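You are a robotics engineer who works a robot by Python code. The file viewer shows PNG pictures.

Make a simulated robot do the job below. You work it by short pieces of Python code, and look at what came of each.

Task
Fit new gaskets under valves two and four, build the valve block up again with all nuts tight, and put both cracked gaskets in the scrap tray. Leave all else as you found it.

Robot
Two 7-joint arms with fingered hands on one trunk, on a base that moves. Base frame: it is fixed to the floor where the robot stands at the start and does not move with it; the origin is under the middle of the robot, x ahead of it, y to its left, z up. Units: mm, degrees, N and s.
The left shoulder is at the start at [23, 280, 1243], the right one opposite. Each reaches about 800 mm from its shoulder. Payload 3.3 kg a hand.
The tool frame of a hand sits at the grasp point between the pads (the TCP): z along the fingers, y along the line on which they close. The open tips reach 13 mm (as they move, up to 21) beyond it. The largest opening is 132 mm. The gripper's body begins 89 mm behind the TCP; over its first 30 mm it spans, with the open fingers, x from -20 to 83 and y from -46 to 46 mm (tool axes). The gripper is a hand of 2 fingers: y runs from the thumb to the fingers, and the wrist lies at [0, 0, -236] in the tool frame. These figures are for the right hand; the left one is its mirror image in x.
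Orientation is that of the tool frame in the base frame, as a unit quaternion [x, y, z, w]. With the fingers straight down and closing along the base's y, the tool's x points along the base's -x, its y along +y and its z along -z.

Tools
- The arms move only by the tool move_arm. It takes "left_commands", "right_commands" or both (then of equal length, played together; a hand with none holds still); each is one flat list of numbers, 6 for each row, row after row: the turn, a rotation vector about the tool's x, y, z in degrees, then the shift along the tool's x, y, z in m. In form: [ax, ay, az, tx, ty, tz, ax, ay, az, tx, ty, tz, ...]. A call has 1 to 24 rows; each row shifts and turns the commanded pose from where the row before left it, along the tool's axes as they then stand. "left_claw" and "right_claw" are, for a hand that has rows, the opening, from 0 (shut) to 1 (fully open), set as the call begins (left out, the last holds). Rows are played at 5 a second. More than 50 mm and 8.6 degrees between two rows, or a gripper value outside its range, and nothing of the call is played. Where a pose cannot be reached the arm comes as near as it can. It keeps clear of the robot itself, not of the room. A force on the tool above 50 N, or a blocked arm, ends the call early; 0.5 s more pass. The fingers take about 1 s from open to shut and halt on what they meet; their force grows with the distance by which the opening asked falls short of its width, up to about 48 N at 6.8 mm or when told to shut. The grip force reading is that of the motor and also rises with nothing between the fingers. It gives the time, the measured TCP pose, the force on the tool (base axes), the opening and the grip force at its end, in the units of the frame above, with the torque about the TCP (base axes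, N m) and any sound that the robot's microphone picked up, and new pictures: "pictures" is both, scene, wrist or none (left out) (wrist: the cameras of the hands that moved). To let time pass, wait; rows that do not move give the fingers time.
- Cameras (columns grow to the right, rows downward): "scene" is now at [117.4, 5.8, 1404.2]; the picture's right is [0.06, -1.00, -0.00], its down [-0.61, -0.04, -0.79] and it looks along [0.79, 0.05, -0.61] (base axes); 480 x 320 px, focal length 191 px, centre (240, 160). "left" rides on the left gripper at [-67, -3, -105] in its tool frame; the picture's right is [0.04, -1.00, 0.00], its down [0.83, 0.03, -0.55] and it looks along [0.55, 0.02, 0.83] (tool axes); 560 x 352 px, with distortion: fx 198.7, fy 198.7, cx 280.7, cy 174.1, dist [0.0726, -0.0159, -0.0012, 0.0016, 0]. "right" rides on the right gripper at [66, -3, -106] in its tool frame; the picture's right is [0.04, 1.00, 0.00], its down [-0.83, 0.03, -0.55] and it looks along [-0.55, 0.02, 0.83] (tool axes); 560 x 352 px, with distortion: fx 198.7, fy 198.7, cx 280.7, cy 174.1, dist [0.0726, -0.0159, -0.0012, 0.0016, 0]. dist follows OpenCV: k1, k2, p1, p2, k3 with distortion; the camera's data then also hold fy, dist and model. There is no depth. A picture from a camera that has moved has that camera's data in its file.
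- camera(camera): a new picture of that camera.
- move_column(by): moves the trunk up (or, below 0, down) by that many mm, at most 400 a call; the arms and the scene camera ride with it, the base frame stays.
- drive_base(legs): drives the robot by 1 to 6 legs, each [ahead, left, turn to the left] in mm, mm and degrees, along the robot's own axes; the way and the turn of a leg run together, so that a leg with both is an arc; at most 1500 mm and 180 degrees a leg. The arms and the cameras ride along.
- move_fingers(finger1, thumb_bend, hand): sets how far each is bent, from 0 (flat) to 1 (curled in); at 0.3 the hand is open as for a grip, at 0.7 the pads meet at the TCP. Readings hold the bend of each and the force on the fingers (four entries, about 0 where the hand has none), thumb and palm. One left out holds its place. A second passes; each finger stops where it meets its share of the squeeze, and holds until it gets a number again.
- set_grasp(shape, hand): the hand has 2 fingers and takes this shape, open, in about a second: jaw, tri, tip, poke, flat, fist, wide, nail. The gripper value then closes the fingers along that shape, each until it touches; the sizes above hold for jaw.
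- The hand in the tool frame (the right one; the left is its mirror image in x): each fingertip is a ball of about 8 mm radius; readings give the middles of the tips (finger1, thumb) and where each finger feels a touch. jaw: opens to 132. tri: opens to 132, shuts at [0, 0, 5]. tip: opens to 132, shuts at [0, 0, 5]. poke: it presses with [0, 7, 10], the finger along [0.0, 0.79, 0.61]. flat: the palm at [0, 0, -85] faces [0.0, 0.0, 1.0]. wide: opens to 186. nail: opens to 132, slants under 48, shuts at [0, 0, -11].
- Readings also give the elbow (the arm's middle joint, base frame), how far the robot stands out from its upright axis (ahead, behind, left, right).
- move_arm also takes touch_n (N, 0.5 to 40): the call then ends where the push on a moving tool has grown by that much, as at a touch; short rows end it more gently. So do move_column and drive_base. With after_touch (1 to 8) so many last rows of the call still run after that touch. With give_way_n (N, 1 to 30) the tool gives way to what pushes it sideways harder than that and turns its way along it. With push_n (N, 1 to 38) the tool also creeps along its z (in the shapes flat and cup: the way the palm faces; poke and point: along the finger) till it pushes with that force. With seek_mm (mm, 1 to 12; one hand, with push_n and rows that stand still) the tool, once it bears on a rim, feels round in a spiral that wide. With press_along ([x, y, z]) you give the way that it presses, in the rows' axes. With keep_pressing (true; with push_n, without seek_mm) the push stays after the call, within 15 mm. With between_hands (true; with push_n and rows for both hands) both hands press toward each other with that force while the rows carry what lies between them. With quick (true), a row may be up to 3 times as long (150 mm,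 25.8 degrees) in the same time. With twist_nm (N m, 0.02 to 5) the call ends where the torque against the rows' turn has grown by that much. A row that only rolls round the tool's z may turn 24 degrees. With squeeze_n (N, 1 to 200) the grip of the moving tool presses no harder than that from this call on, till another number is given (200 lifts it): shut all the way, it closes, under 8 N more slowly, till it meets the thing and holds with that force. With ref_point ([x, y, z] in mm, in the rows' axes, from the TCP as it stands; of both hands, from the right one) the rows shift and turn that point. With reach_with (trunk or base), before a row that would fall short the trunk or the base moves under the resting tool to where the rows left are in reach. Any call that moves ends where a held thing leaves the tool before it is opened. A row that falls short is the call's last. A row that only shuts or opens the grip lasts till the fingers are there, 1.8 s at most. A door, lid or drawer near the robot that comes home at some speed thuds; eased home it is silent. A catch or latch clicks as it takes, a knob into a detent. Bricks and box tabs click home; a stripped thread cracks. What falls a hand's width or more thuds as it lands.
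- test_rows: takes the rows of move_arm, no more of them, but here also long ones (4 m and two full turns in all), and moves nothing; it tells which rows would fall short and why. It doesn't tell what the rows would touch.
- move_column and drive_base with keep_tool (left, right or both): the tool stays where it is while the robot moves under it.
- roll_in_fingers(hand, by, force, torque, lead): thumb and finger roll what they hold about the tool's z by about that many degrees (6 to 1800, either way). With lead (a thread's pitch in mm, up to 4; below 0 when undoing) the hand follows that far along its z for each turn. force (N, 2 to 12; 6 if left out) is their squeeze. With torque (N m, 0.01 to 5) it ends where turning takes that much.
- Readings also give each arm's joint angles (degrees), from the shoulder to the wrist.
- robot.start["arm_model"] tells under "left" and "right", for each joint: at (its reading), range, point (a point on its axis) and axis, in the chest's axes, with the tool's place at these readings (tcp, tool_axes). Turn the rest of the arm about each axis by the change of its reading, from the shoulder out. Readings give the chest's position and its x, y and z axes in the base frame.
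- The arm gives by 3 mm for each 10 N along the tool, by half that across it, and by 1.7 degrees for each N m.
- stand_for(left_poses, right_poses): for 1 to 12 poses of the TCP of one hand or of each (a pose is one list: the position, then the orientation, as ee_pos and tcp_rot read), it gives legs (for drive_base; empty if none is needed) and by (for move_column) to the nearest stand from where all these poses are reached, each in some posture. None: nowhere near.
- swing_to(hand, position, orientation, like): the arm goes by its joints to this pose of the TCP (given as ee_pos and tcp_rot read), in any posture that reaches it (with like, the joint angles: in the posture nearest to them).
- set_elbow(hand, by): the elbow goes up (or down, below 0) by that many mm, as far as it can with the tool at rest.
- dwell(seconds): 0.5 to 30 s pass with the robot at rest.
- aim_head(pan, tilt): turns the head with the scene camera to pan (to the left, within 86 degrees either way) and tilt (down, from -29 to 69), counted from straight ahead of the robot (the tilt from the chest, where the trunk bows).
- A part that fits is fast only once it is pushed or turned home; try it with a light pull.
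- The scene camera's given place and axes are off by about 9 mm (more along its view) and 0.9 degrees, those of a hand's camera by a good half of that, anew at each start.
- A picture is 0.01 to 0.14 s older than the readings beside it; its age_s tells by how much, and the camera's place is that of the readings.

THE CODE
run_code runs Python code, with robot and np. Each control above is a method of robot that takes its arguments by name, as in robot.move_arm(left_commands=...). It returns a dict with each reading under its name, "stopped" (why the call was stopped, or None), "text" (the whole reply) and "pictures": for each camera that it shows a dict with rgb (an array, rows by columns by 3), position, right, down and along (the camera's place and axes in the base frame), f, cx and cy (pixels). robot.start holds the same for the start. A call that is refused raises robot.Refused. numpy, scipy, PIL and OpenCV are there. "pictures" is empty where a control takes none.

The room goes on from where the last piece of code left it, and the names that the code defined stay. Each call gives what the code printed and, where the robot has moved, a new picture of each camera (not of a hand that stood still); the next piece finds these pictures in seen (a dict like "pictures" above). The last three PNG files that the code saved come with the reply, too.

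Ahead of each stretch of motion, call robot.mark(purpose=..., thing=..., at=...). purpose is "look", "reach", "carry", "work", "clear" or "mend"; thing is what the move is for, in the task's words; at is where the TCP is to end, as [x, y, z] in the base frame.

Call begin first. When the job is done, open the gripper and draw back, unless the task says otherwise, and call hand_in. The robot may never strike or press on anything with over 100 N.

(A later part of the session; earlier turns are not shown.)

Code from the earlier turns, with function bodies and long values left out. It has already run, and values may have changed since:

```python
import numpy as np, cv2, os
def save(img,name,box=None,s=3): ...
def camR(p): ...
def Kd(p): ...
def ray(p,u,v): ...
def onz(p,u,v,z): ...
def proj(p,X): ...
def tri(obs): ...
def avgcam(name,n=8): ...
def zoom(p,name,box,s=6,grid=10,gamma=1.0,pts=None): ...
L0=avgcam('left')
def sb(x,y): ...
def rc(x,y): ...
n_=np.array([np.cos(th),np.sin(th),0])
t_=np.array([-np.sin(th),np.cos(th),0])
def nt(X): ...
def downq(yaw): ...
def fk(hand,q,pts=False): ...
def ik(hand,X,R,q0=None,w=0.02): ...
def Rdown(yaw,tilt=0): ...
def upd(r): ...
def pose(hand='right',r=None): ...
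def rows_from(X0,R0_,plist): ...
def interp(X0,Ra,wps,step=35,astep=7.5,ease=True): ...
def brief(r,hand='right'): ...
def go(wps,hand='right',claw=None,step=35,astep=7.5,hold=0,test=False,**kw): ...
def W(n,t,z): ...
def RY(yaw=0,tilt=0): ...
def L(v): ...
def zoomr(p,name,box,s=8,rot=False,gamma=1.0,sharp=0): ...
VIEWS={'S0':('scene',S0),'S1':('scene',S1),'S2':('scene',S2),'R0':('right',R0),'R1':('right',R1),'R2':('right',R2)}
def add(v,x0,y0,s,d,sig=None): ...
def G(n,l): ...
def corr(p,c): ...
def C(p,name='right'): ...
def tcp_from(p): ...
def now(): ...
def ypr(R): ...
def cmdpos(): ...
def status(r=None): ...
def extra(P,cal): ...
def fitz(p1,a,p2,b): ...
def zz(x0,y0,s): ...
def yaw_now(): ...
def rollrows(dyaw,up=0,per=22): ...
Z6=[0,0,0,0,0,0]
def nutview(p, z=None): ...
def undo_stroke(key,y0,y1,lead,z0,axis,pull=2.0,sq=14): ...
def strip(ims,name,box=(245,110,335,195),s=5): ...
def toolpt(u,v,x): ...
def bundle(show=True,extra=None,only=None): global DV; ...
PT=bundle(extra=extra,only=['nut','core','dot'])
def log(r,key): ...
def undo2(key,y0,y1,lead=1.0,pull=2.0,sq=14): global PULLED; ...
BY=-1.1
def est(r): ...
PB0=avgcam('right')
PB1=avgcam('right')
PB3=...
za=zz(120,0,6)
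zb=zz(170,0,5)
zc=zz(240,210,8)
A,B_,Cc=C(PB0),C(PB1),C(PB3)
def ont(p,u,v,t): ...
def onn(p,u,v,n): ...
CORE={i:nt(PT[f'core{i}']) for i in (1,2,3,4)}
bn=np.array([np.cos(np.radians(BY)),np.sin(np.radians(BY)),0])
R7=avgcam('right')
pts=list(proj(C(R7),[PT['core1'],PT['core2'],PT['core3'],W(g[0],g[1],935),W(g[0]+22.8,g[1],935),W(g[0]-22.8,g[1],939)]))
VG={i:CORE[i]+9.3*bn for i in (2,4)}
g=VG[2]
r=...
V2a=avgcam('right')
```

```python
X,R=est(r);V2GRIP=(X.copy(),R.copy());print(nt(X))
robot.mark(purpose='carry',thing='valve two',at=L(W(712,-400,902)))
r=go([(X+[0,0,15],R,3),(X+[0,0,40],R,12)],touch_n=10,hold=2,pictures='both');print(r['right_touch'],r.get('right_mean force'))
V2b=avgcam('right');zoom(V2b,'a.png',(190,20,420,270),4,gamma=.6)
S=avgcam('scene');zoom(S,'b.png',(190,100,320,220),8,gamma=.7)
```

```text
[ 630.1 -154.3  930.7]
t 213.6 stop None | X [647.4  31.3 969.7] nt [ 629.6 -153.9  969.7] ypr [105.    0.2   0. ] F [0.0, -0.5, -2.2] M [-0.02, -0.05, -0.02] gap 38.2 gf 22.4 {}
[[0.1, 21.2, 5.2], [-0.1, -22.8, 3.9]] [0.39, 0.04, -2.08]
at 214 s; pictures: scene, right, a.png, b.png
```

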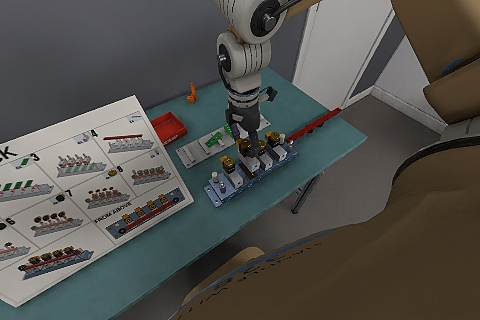

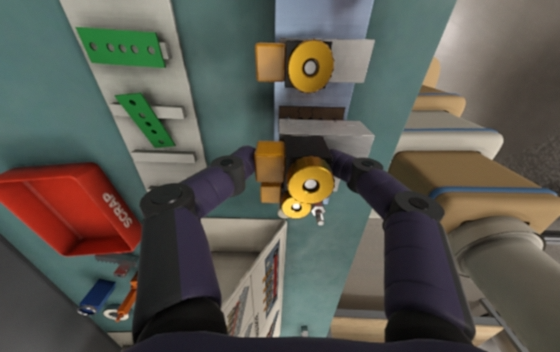

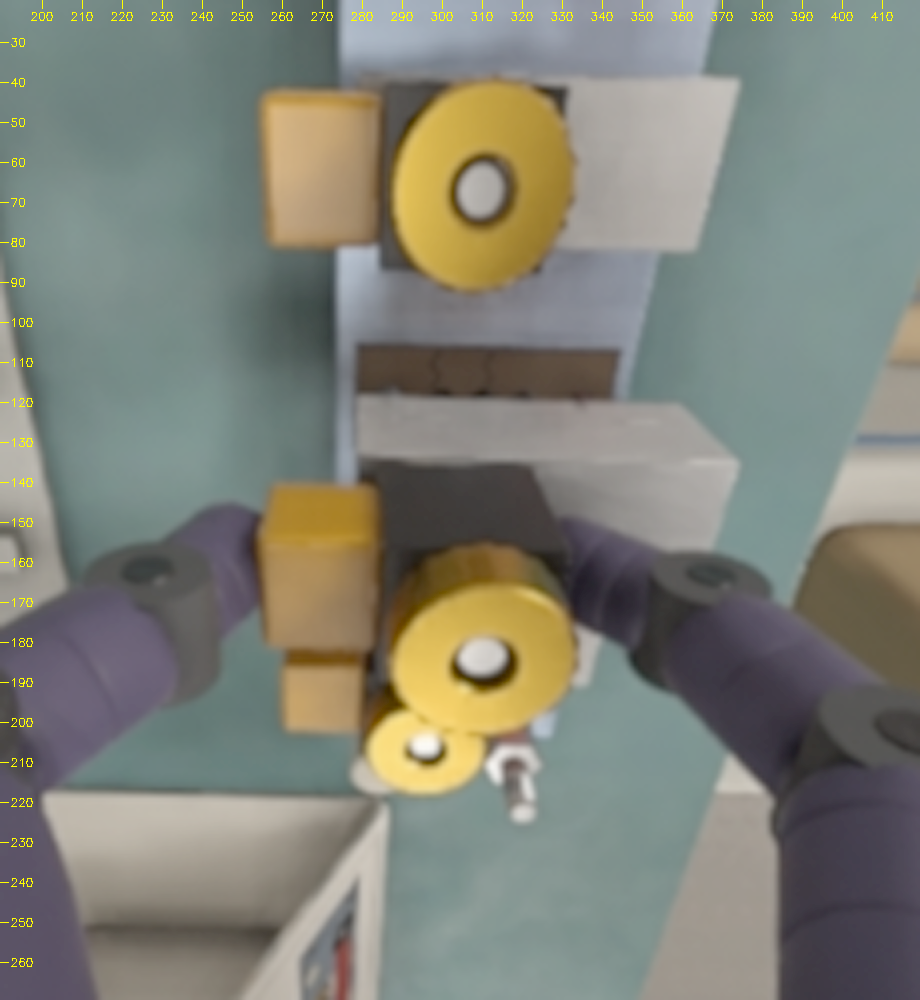

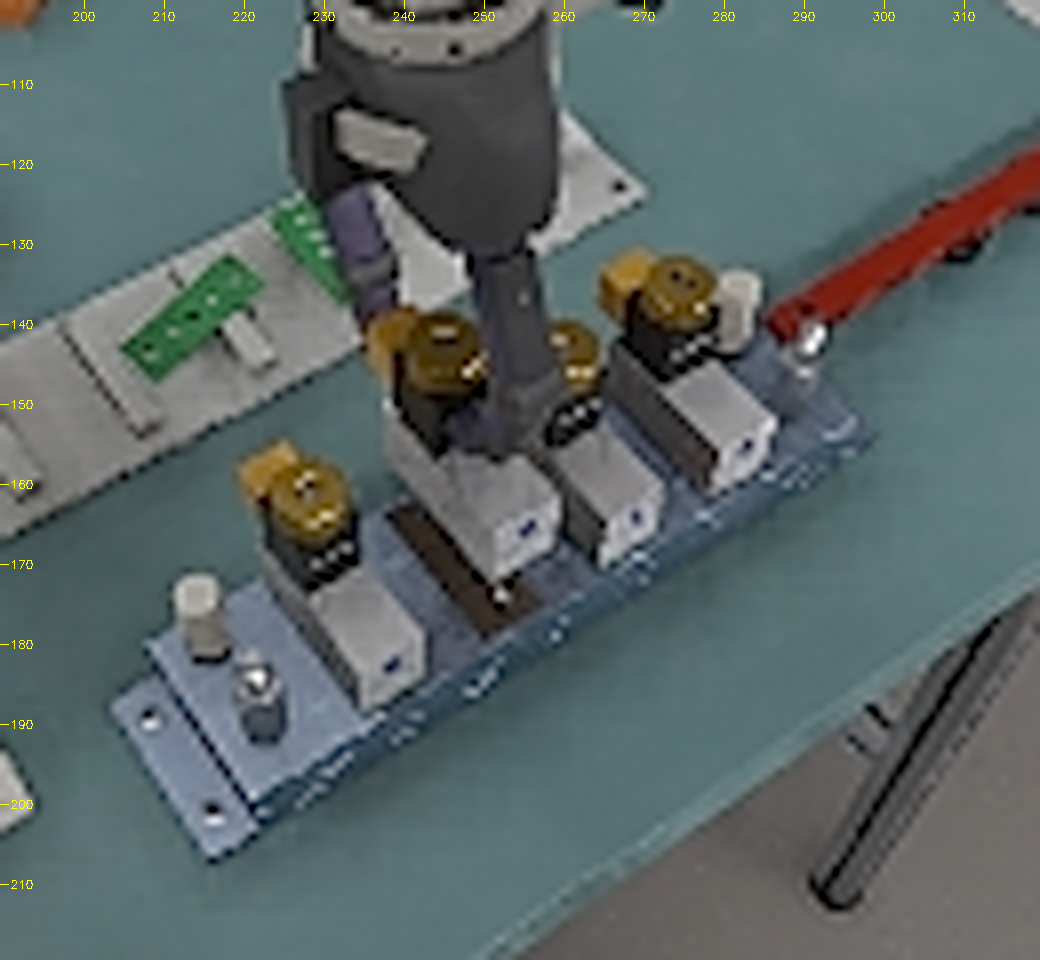

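```python
est(r)
r=go([(W(640,-156,1012),RY(90+BY),22),(W(700,-330,1012),RY(90+BY)),(W(712,-395,975),RY(90+BY)),(W(712,-400,915),RY(90+BY),22)],step=40,hold=1)
est(r)
r=go([(W(712,-400,906),RY(90+BY),5),(W(712,-400,892),RY(90+BY),2)],touch_n=3.5,pictures='both')
X,R=est(r);print(nt(X),r['right_touch'])
V2c=avgcam('right');zoom(V2c,'a.png',(190,20,420,330),3,gamma=.6)
S3=avgcam('scene');zoom(S3,'b.png',(195,130,300,215),11,gamma=.7)
```

```text
t 217.1 stop None | X [ 796.1 -179.6  914.8] nt [ 712.3 -398.3  914.8] ypr [105.5  -0.1   0.2] F [0.3, 0.2, -2.5] M [0.04, -0.08, -0.01] gap 38.2 gf 22.0 {}
t 219.3 stop stopped in row 8 (right hand): the force on the tool changed by as much as was asked; the commanded pose now lies on the row's line, as far along as the tool got | X [ 796.4 -179.9  897.6] nt [ 712.5 -398.7  897.6] ypr [105.5  -0.2   0.3] F [0.4, -0.1, -1.1] M [-0.02, 0.04, 0.01] gap 38.0 gf 21.5 {}
[ 713.  -399.2  898.6] [[0.2, 21.2, 5.6], [-0.1, -23.0, 3.8]]
at 219 s; pictures: scene, right, a.png, b.png
```

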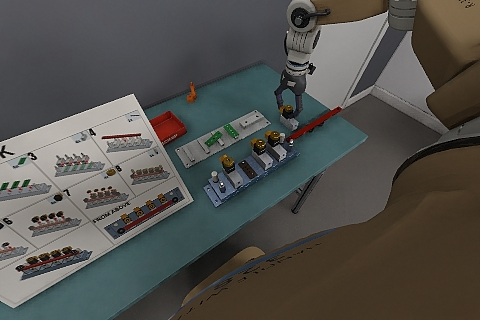

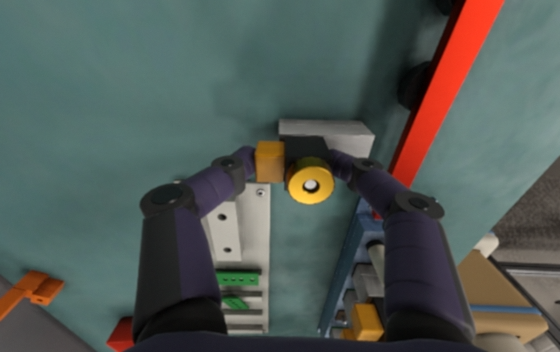

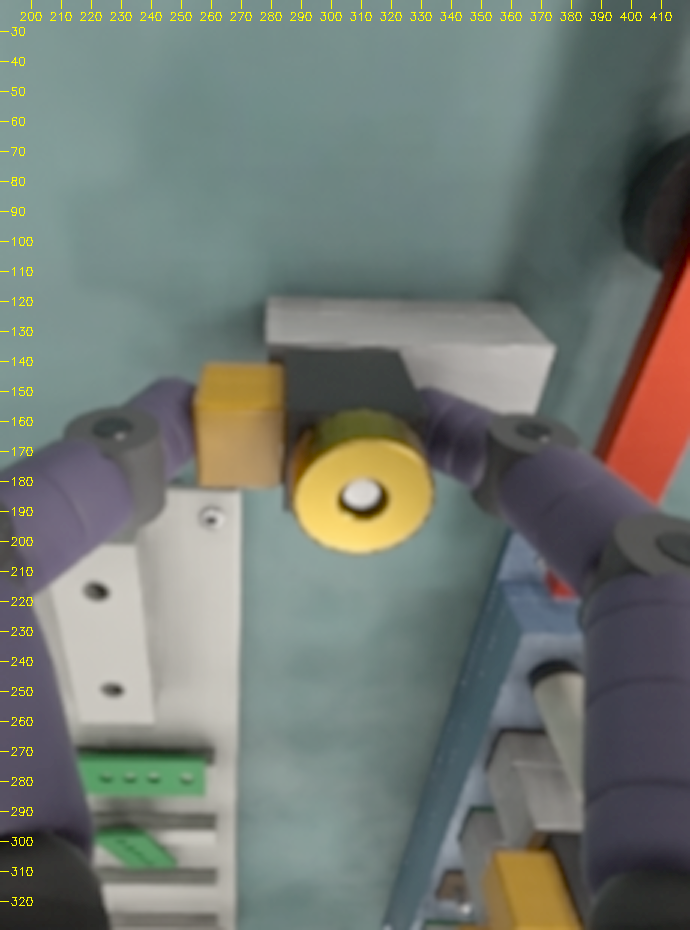

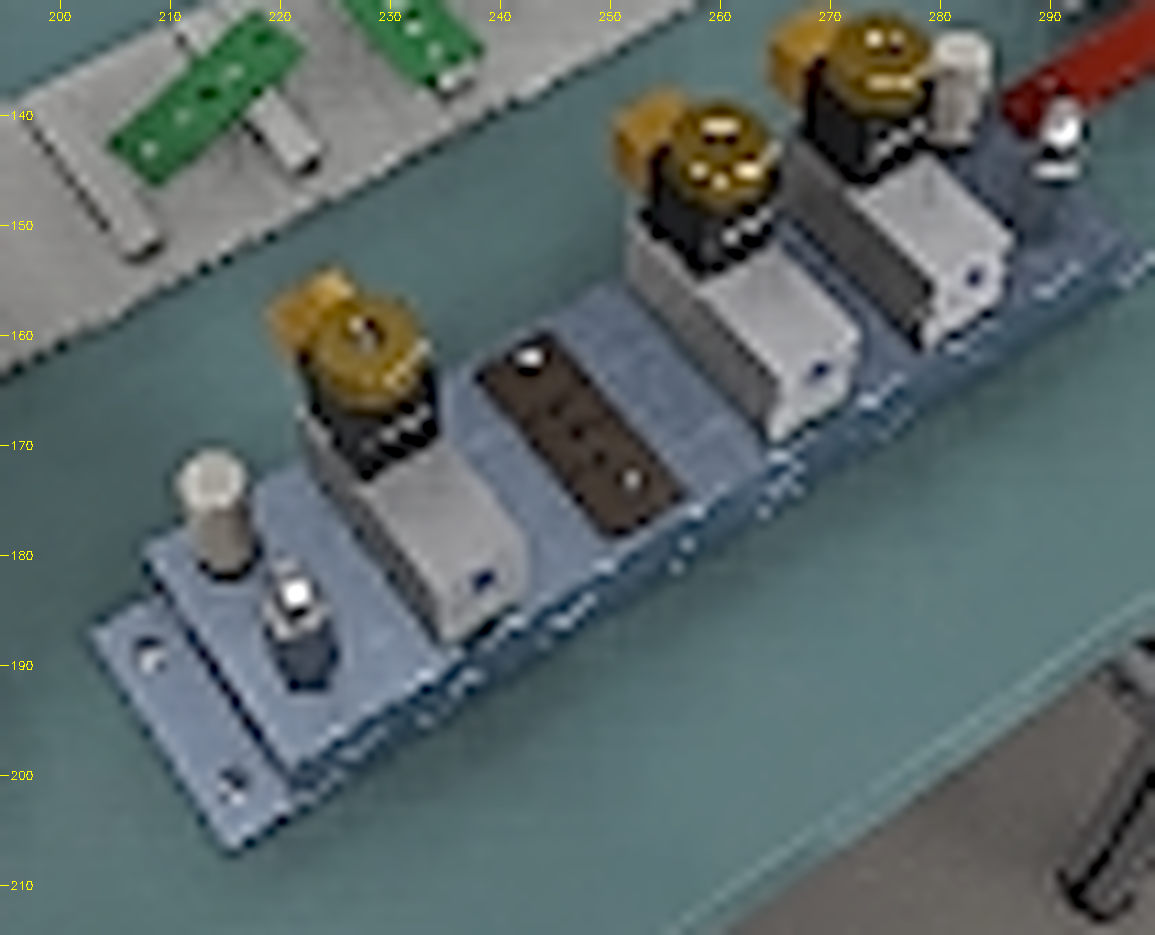

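```python
X,R=pose();V2PARK=nt(X)
robot.mark(purpose='clear',thing='valve two',at=L(X+[0,0,70]))
r=upd(robot.move_arm(right_commands=Z6,right_claw=60/132));brief(r)
r=go([(X+[0,0,70],R)],step=24,pictures='wrist');V2d=avgcam('right')
GC={i:CORE[i]-14.0*bn for i in (2,4)};g=GC[2]
robot.mark(purpose='reach',thing='cracked gasket of valve two',at=L(W(g[0],g[1],893)))
r=upd(robot.set_grasp(shape='nail',hand='right'));print(r['right_fingertips'],r['right_bend'])
est(r)
r=go([(W(680,-330,995),RY(90+BY)),(W(g[0]+3,g[1]-20,995),RY(90+BY)),(W(g[0],g[1],975),RY(90+BY),15),(W(g[0],g[1],945),RY(90+BY),15)],step=42,hold=2,claw=74/132,pictures='both')
status(r)
G2a=avgcam('right')
zoom(G2a,'a.png',(180,70,420,230),6,gamma=.6,pts=proj(C(G2a),[W(g[0],g[1],883)]))
```

```text
t 220.4 stop None | X [ 796.3 -179.8  897.1] nt [ 712.4 -398.6  897.1] ypr [105.5   0.1  -0.1] F [0.6, -0.4, 0.4] M [-0.02, 0.0, 0.01] gap 60.3 gf 0.2 {}
t 221.6 stop None | X [ 799.2 -182.5  969.3] nt [ 714.5 -402.   969.3] ypr [105.4  -0.3   0.2] F [0.1, -0.3, 0.0] M [-0.01, 0.02, 0.0] gap 60.3 gf 0.1 {}
[[1.1, 73.5, 5.3], [-0.2, -74.0, 4.7]] [0.31, 0.32]
t 226.2 stop None | X [625.5  27.1 945.9] nt [ 607.4 -151.7  945.9] ypr [105.5   0.2   0.3] F [1.2, -0.5, 0.2] M [0.0, -0.02, -0.01] gap 73.9 gf 0.0 {}
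 camoff [  66.3   -2.6 -107.3]
 now [ 607.2 -151.7  947.4] ypr [89.1  0.   0.2] cmd tips mid [ 606.9 -151.6  940. ] tips [[-0.1, 44.4, 4.5], [-0.2, -45.3, 5.4]] j [112.6, 32.2, -116.7, 123.7, -68.0, 7.3, -0.3]
at 226 s; pictures: scene, right, a.png
```

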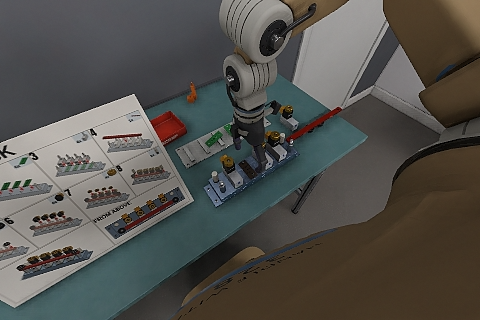

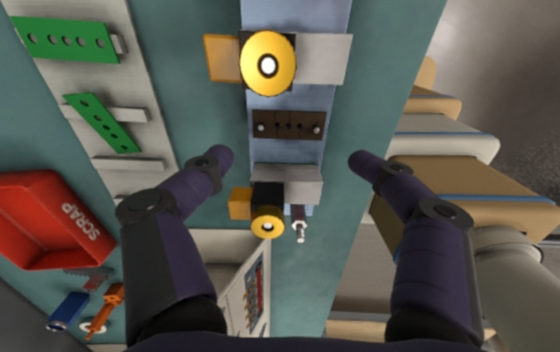

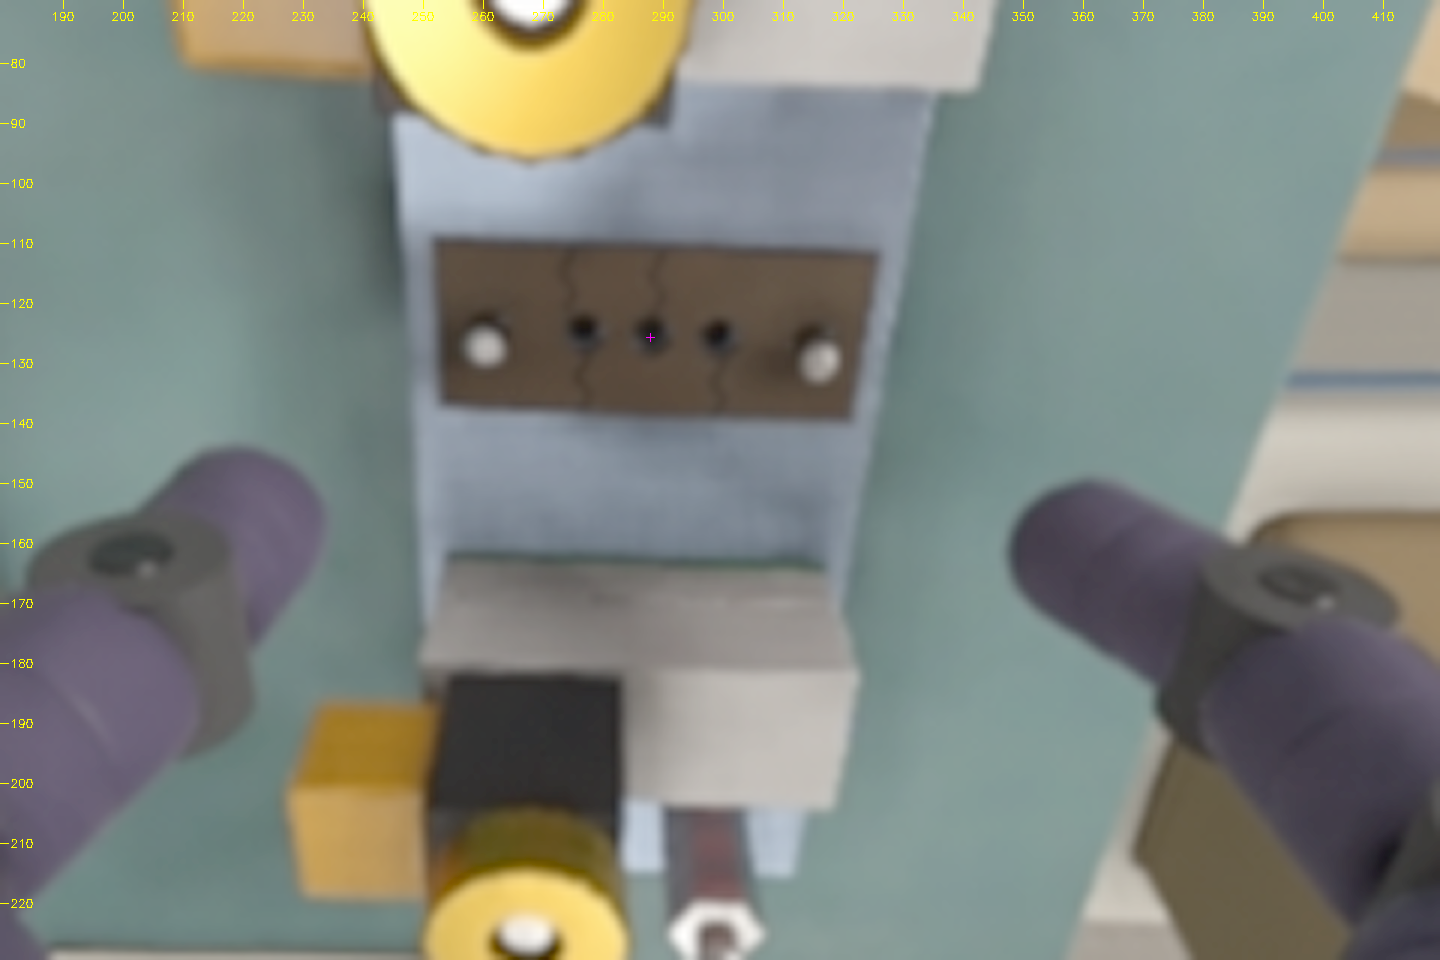

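```python
zg=zz(180,70,6)
for z in (880,883):
    cs=np.array([nt(onz(C(G2a),*zg(*a),z)) for a in [(433,239),(880,251),(852,420),(441,405)]]);print(z,cs.round(1).tolist(),cs.mean(0))
    print(' edges',[nt(onz(C(G2a),*zg(*a),z))[0].round(1) for a in [(405,320),(897,335)]])
for z in (886,890): print('pins',[nt(onz(C(G2a),*zg(*a),z)) for a in [(486,346),(820,359)]])
print('holes',[nt(onz(C(G2a),*zg(*a),883)) for a in [(584,331),(651,334),(718,337)]])
print('v1 side',[ont(C(G2a),*zg(*a),-113.2) for a in [(630,556),(630,568),(700,670)]])
G2a=avgcam('right',24)
zoomr(G2a,'a.png',(185,135,245,185),18,False,.6,1.5)
zoomr(G2a,'b.png',(340,138,400,188),18,False,.6,1.5)
zoomr(L0,'c.png',(120,145,200,205),14,False,.6,1.0)
```

```text
880 [[639.5, -165.4, 880.0], [575.1, -165.1, 880.0], [575.3, -139.0, 880.0], [639.9, -140.0, 880.0]] [ 607.4 -152.4  880. ]
 edges [np.float64(644.5), np.float64(570.6)]
883 [[639.1, -166.3, 883.0], [575.7, -166.0, 883.0], [576.0, -140.3, 883.0], [639.4, -141.3, 883.0]] [ 607.6 -153.5  883. ]
 edges [np.float64(643.9), np.float64(571.3)]
pins [array([ 631.9, -152. ,  886. ]), array([ 582.7, -151.1,  886. ])]
pins [array([ 631.5, -153.5,  890. ]), array([ 583.5, -152.7,  890. ])]
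holes [array([ 617.6, -153.6,  883. ]), array([ 607.6, -153.3,  883. ]), array([ 597.7, -153.1,  883. ])]
v1 side [array([ 609.3, -113.2,  879.3]), array([ 609.4, -113.2,  883.3]), array([ 599.4, -113.2,  912.3])]
at 226 s; pictures: a.png, b.png, c.png
```

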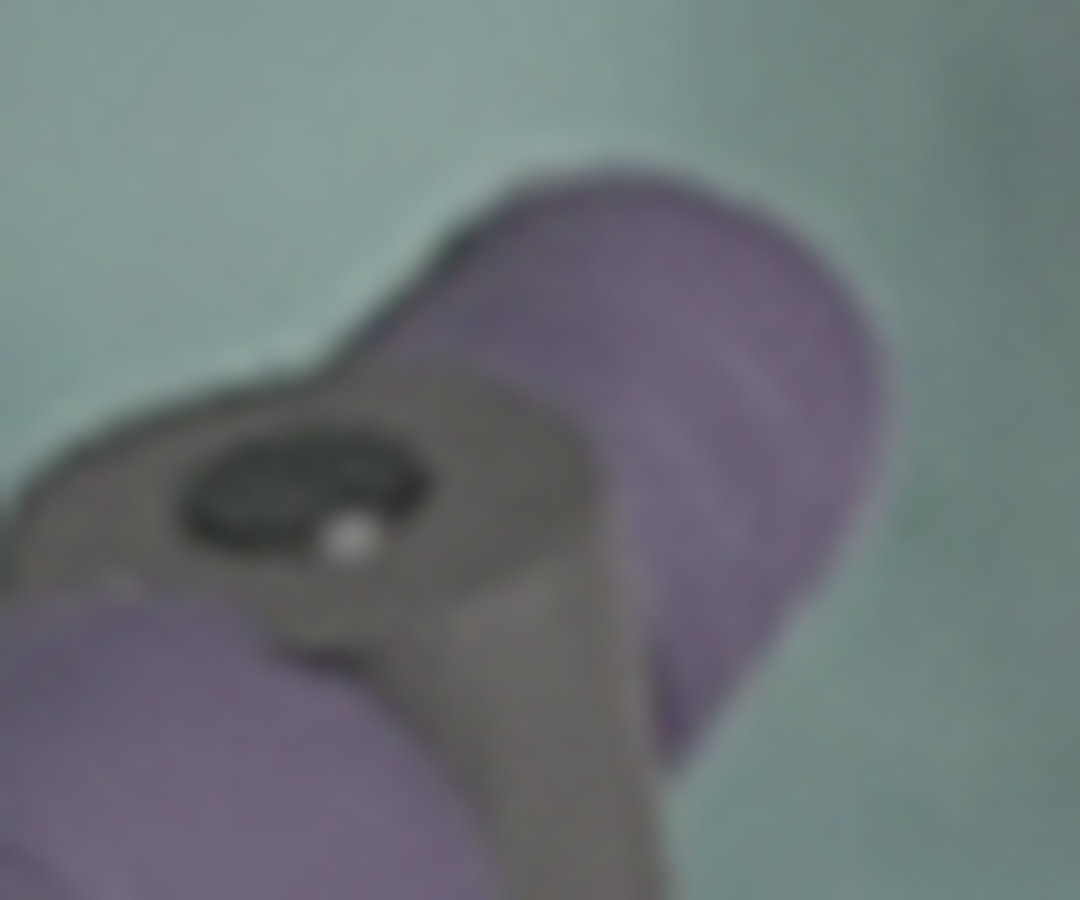

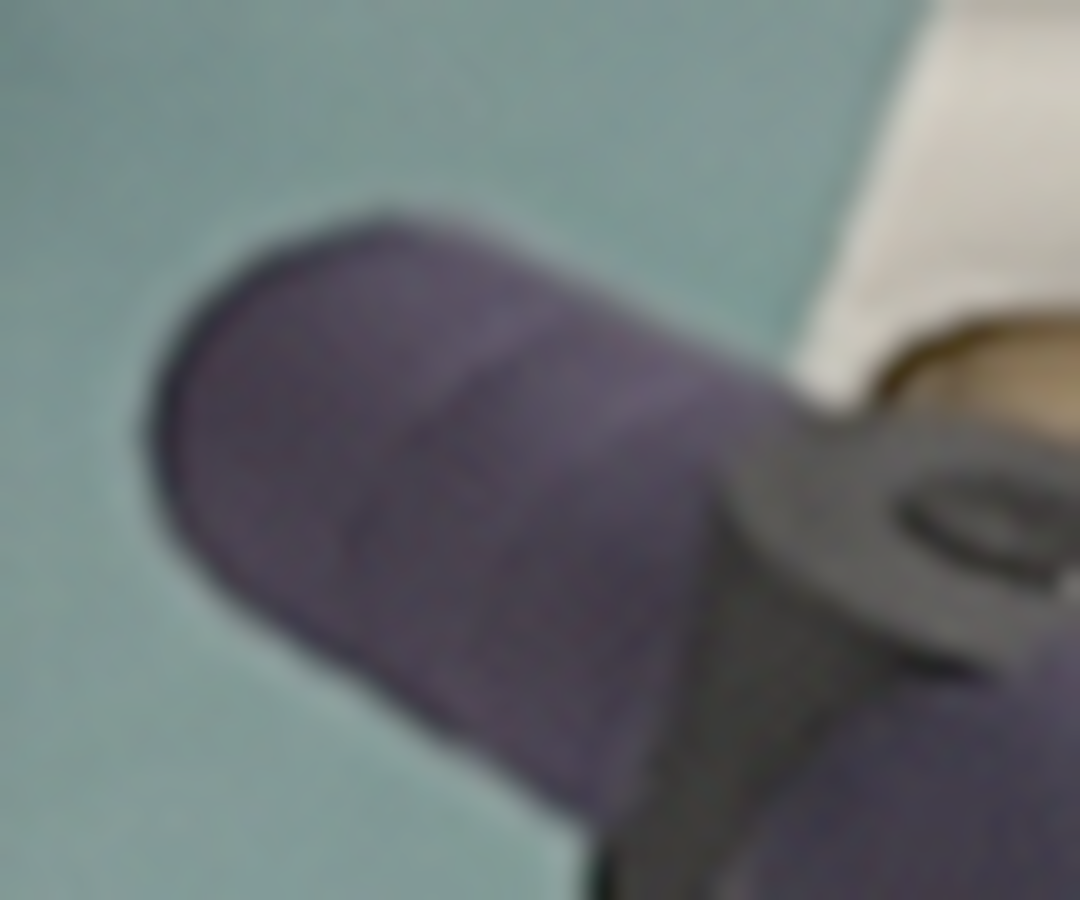

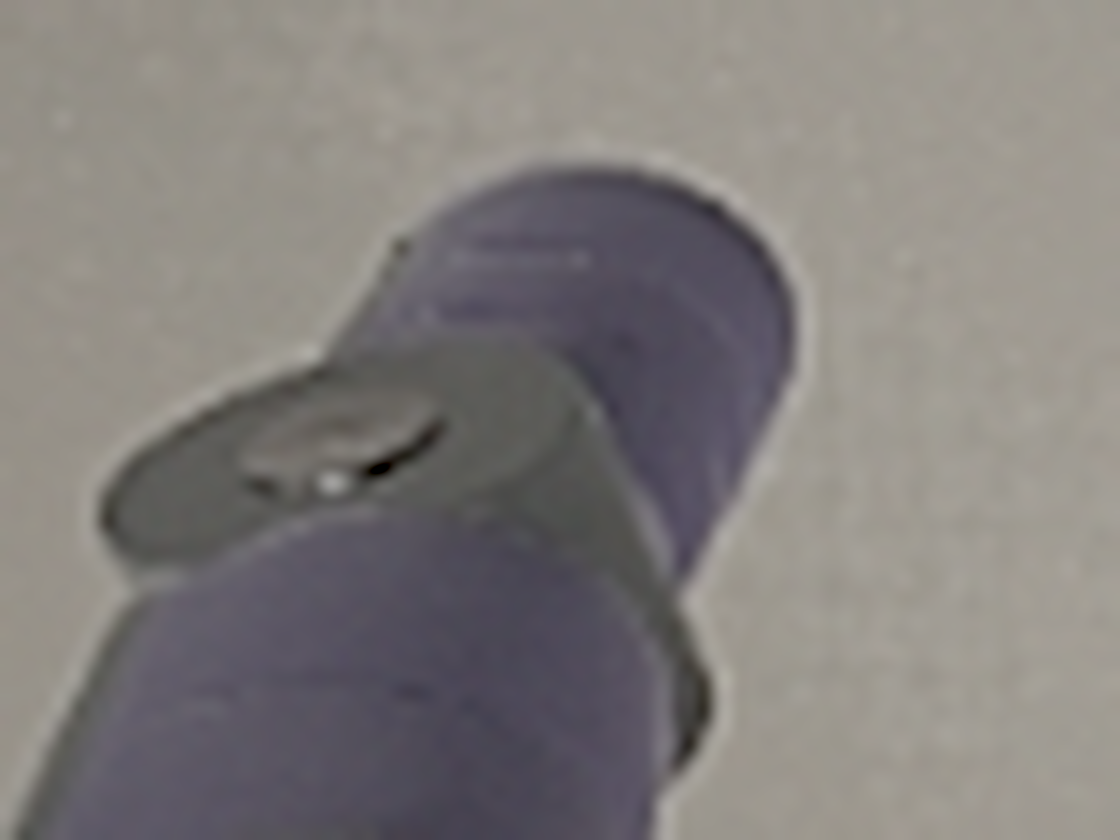

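```python
g=GC[2]=np.array([607.6,-153.3,883.])
est(r)
r=go([(W(g[0],g[1],903),RY(90+BY),15)],hold=1,claw=63/132);est(r);print(r['right_fingertips'])
r=go([(W(g[0],g[1],886),RY(90+BY),2)],touch_n=4,pictures='wrist');print(r['right_fingertips'],r.get('right_touch'),r['right_finger forces'])
p=avgcam('right',4);zoom(p,'a.png',(200,100,380,220),7,gamma=.6)
```

```text
t 227.3 stop None | X [624.9  24.4 902.1] nt [ 606.1 -154.1  902.1] ypr [105.5   0.1   0.3] F [0.8, 0.6, 0.1] M [-0.02, 0.01, -0.02] gap 63.5 gf 0.2 {}
[[0.5, 29.7, -0.6], [0.2, -35.1, -1.5]]
t 229.4 stop None | X [626.1  27.2 886.3] nt [ 608.  -151.7  886.3] ypr [105.   -0.   -0.4] F [-0.3, -0.2, 2.0] M [0.0, 0.04, -0.01] gap 63.3 gf 0.0 {}
[[-0.5, 39.2, -0.7], [0.6, -39.6, -0.6]] [[-0.3, 37.1, 5.8], None] [0.8, 0.0, 0.1, 0.0, 0.1, 0.2]
at 229 s; pictures: scene, right, a.png
```

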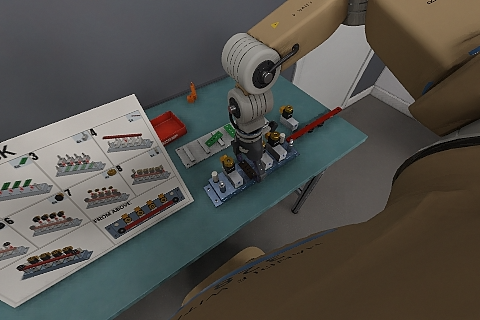

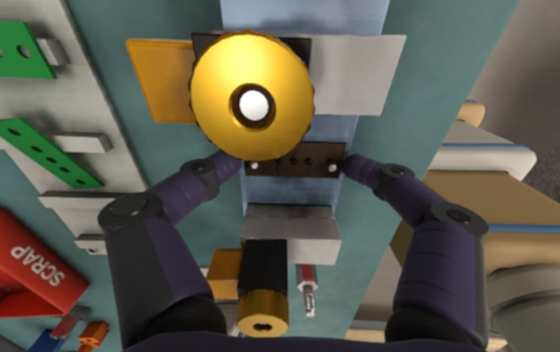

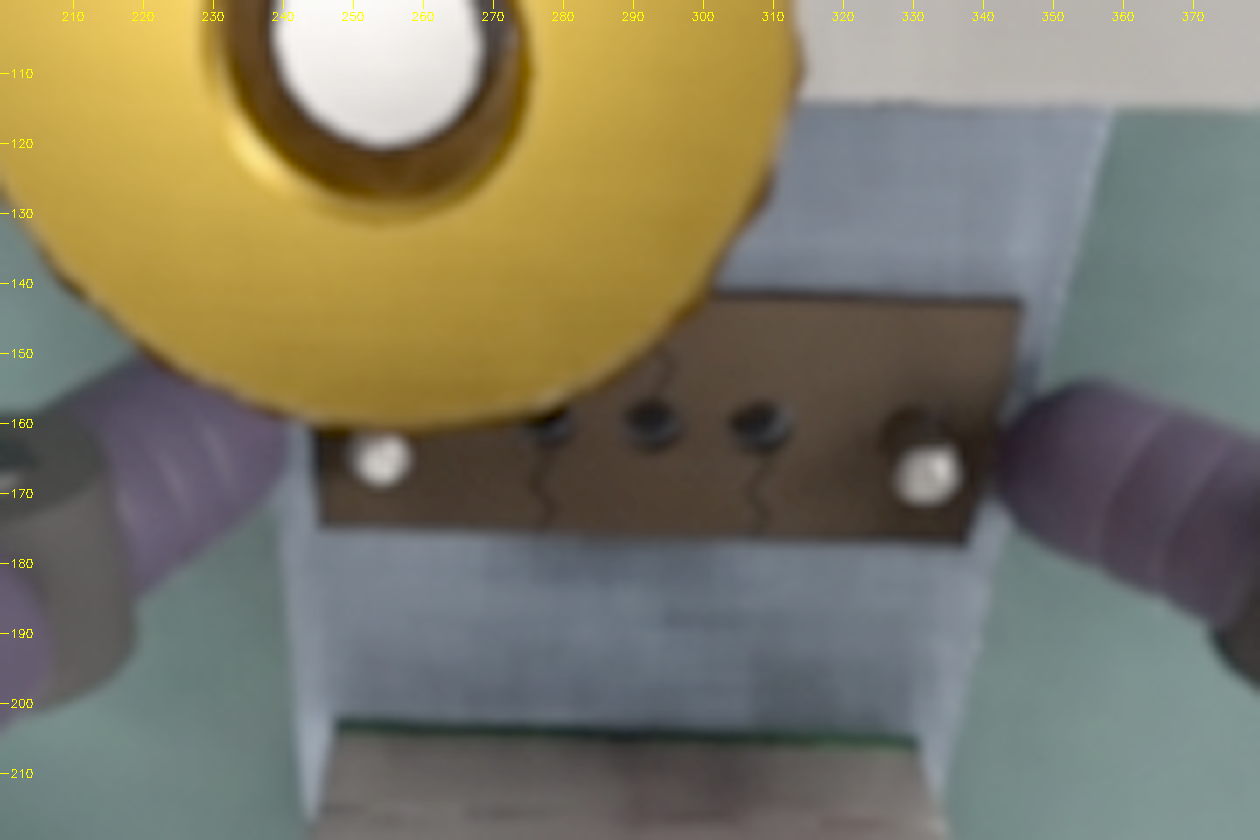

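```python
robot.mark(purpose='work',thing='cracked gasket of valve two (pinch)',at=L(W(g[0],g[1],885)))
r=upd(robot.move_arm(right_commands=[0,0,0,.0008,.0006,0]+Z6*3,push_n=8));brief(r);print(r['right_fingertips'],r.get('right_touch'),r['right_finger forces'])
r=upd(robot.move_arm(right_commands=Z6*3,right_claw=0.0,squeeze_n=7,push_n=8,pictures='wrist'));brief(r);print(r['right_fingertips'],r.get('right_touch'),r['right_finger forces'],r.get('right_mean force'))
p=avgcam('right',4);zoom(p,'a.png',(200,100,380,220),7,gamma=.6)
```

```text
t 230.7 stop None | X [626.3  26.6 883.7] nt [ 608.1 -152.4  883.7] ypr [105.   -0.   -0.4] F [-0.5, -0.8, 4.9] M [-0.01, 0.02, -0.02] gap 63.6 gf 0.3 {}
[[-0.1, 40.2, -0.8], [0.6, -39.6, -0.6]] [[-0.2, 35.8, 3.6], [-0.1, -35.3, 3.5]] [2.8, 0.1, 0.0, 0.0, 2.7, 0.1]
t 231.8 stop None | X [626.6  26.8 884. ] nt [ 608.4 -152.3  884. ] ypr [105.    0.1  -0.4] F [-0.5, -0.3, 6.6] M [0.02, -0.04, 0.01] gap 63.3 gf 4.7 {}
[[-0.1, 40.2, -0.8], [-0.4, -38.7, -1.2]] [[0.6, 36.6, 3.4], [0.2, -34.7, 3.9]] [5.6, 0.1, 0.1, 0.1, 5.9, 0.0] [-0.57, -0.91, 8.0]
at 232 s; pictures: scene, a.png
```

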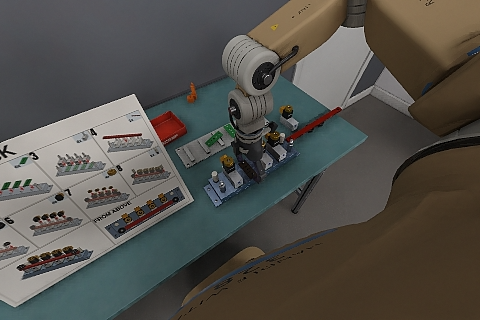

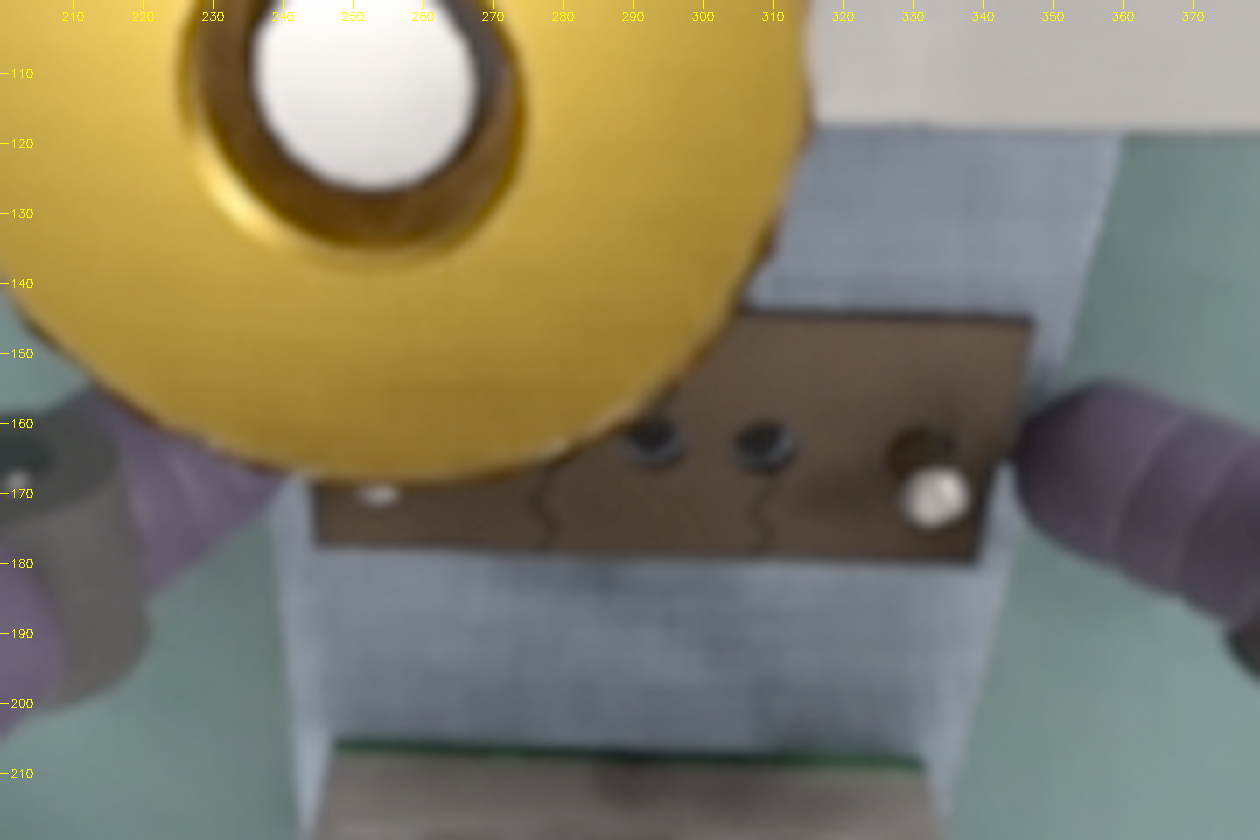

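```python
r=upd(robot.move_arm(right_commands=Z6*3,right_claw=0.0,squeeze_n=12));brief(r);print(r['right_fingertips'],r.get('right_touch'),r['right_finger forces'],r.get('right_mean force'))
robot.mark(purpose='carry',thing='cracked gasket of valve two',at=L(W(g[0],g[1],900)))
r=upd(robot.move_arm(right_commands=[0,0,0,0,0,-.001]*5+Z6*2,pictures='wrist'));brief(r);print(r['right_fingertips'],r.get('right_touch'),r['right_finger forces'],r.get('right_mean force'))
p=avgcam('right',4);zoom(p,'a.png',(200,100,380,220),7,gamma=.6)
```

```text
t 232.4 stop None | X [626.6  26.8 883.9] nt [ 608.4 -152.3  883.9] ypr [105.    0.1  -0.4] F [-0.5, -0.5, 7.3] M [0.01, -0.02, 0.01] gap 63.3 gf 5.0 {}
[[-0.1, 40.2, -0.8], [-0.4, -38.7, -1.2]] [[-0.7, 37.4, 2.7], [0.1, -35.2, 4.6]] [5.9, 0.0, 0.0, 0.1, 6.2, 0.0] [-0.26, -1.17, 7.24]
t 234.1 stop None | X [626.7  25.2 884.7] nt [ 608.  -153.8  884.7] ypr [105.    0.   -0.2] F [-2.2, 0.1, 2.1] M [0.0, 0.03, 0.03] gap 62.4 gf 11.7 {}
[[0.0, 37.2, -1.6], [0.7, -34.7, -2.6]] [[-1.9, 35.8, 6.2], [1.6, -35.1, 6.8]] [8.9, 0.0, 0.0, 0.1, 7.0, 0.0] [-2.11, 0.04, 1.57]
at 234 s; pictures: scene, a.png
```

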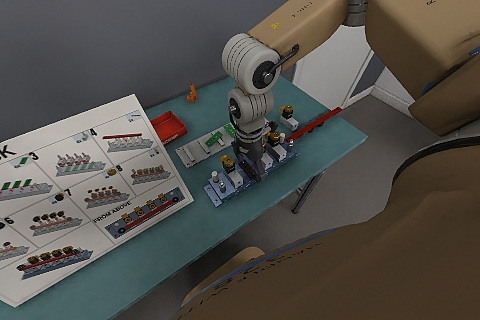

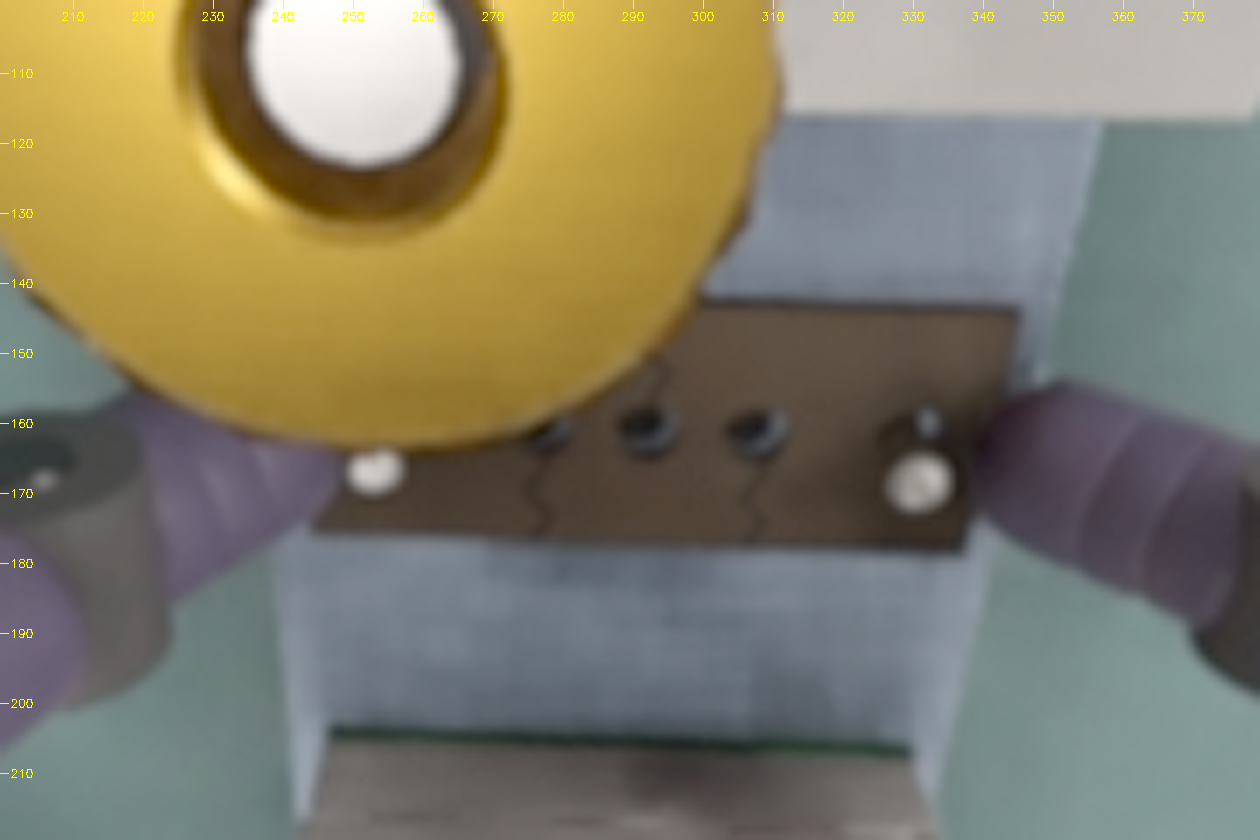

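```python
r=upd(robot.move_arm(right_commands=[0,0,0,0,0,-.001]*4+Z6*2,pictures='wrist'));brief(r);print(r['right_fingertips'],r.get('right_touch'),r['right_finger forces'],r.get('right_mean force'))
p=avgcam('right',4);zoom(p,'a.png',(200,100,380,220),7,gamma=.6)
```

```text
t 235.8 stop None | X [626.1  24.6 889.4] nt [ 607.3 -154.2  889.4] ypr [105.    0.   -0.3] F [-2.6, -1.2, 0.1] M [0.01, 0.03, -0.04] gap 60.8 gf 12.4 {}
[[-0.6, 32.9, -1.9], [0.8, -32.2, -3.5]] [[1.2, 29.7, 4.3], [-0.6, -25.7, 0.2]] [6.8, 0.1, 0.0, 0.0, 4.5, 0.0] [-1.85, -1.27, -1.29]
at 236 s; pictures: scene, right, a.png
```

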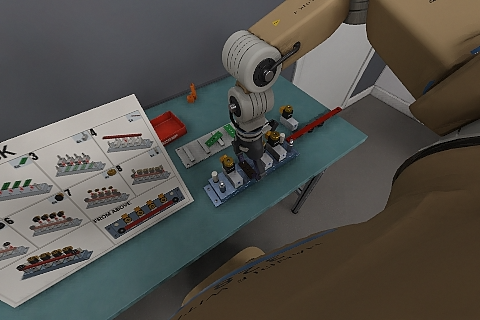

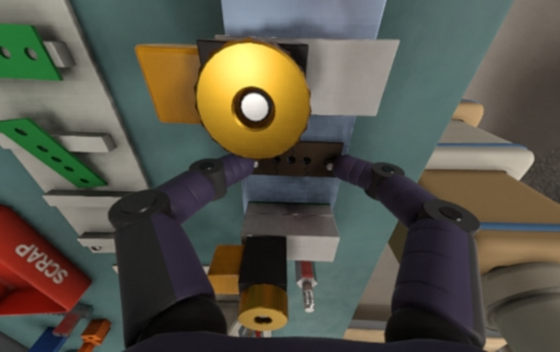

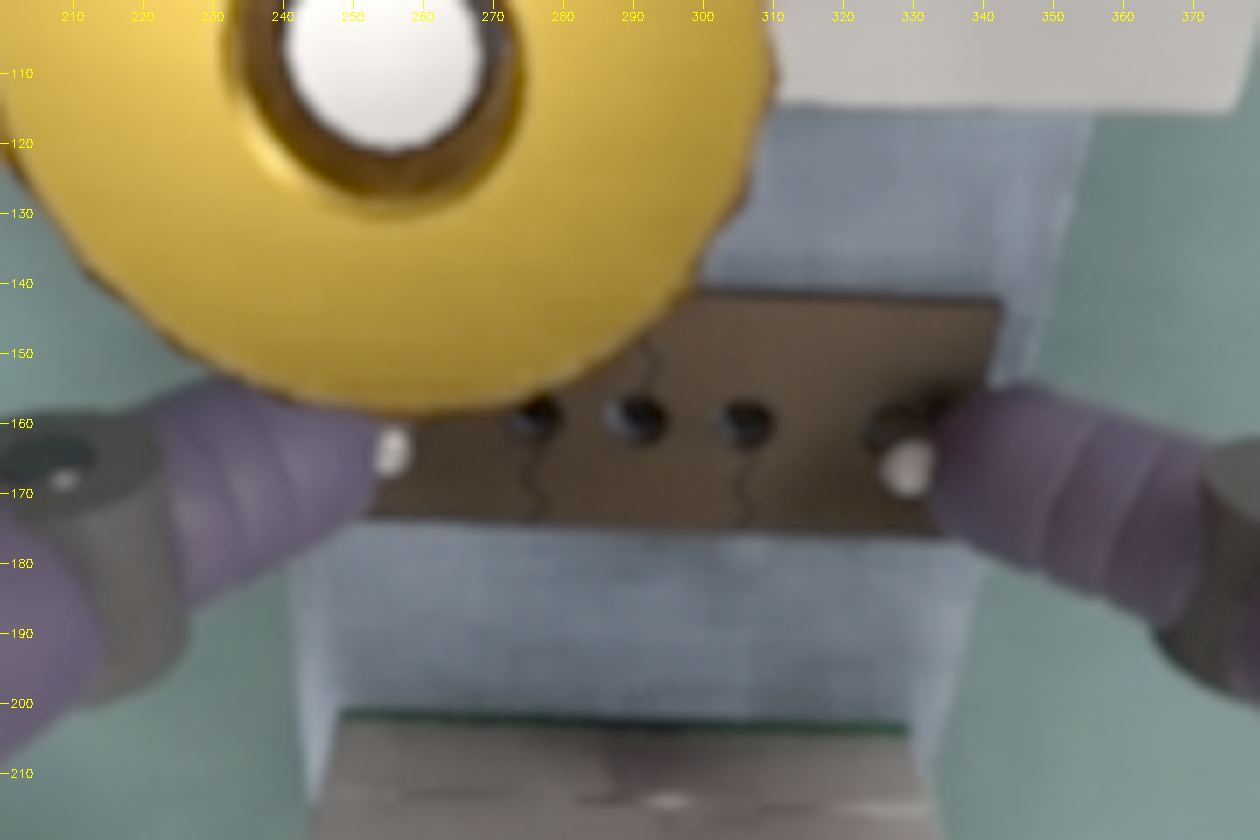

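```python
print(r['right_bend'])
robot.mark(purpose='mend',thing='cracked gasket of valve two (new pinch)',at=L(W(g[0],g[1],886)))
r=upd(robot.move_arm(right_commands=[0,0,0,0,0,-.002]+Z6*3,right_claw=56/132,pictures='wrist'));brief(r);print(r['right_bend'],r['right_fingertips'],r.get('right_touch'),r['right_finger forces'],r.get('right_mean force'))
p=avgcam('right',4);zoom(p,'a.png',(200,100,380,220),7,gamma=.6)
```

```text
[0.57, 0.43]
t 237.2 stop stopped in row 4 (right hand): the held thing left the tool; the commanded pose is now the measured one | X [626.6  25.1 892.3] nt [ 607.9 -153.9  892.3] ypr [105.    0.   -0.3] F [0.0, -0.5, 0.1] M [0.03, -0.01, -0.02] gap 54.3 gf 0.1 {}
[0.55, 0.4] [[0.3, 37.0, -5.5], [0.0, -36.7, -6.8]] None [0.0, 0.1, 0.0, 0.0, 0.0, 0.0] [-2.65, -0.9, 0.99]
at 237 s; pictures: scene, right, a.png
```

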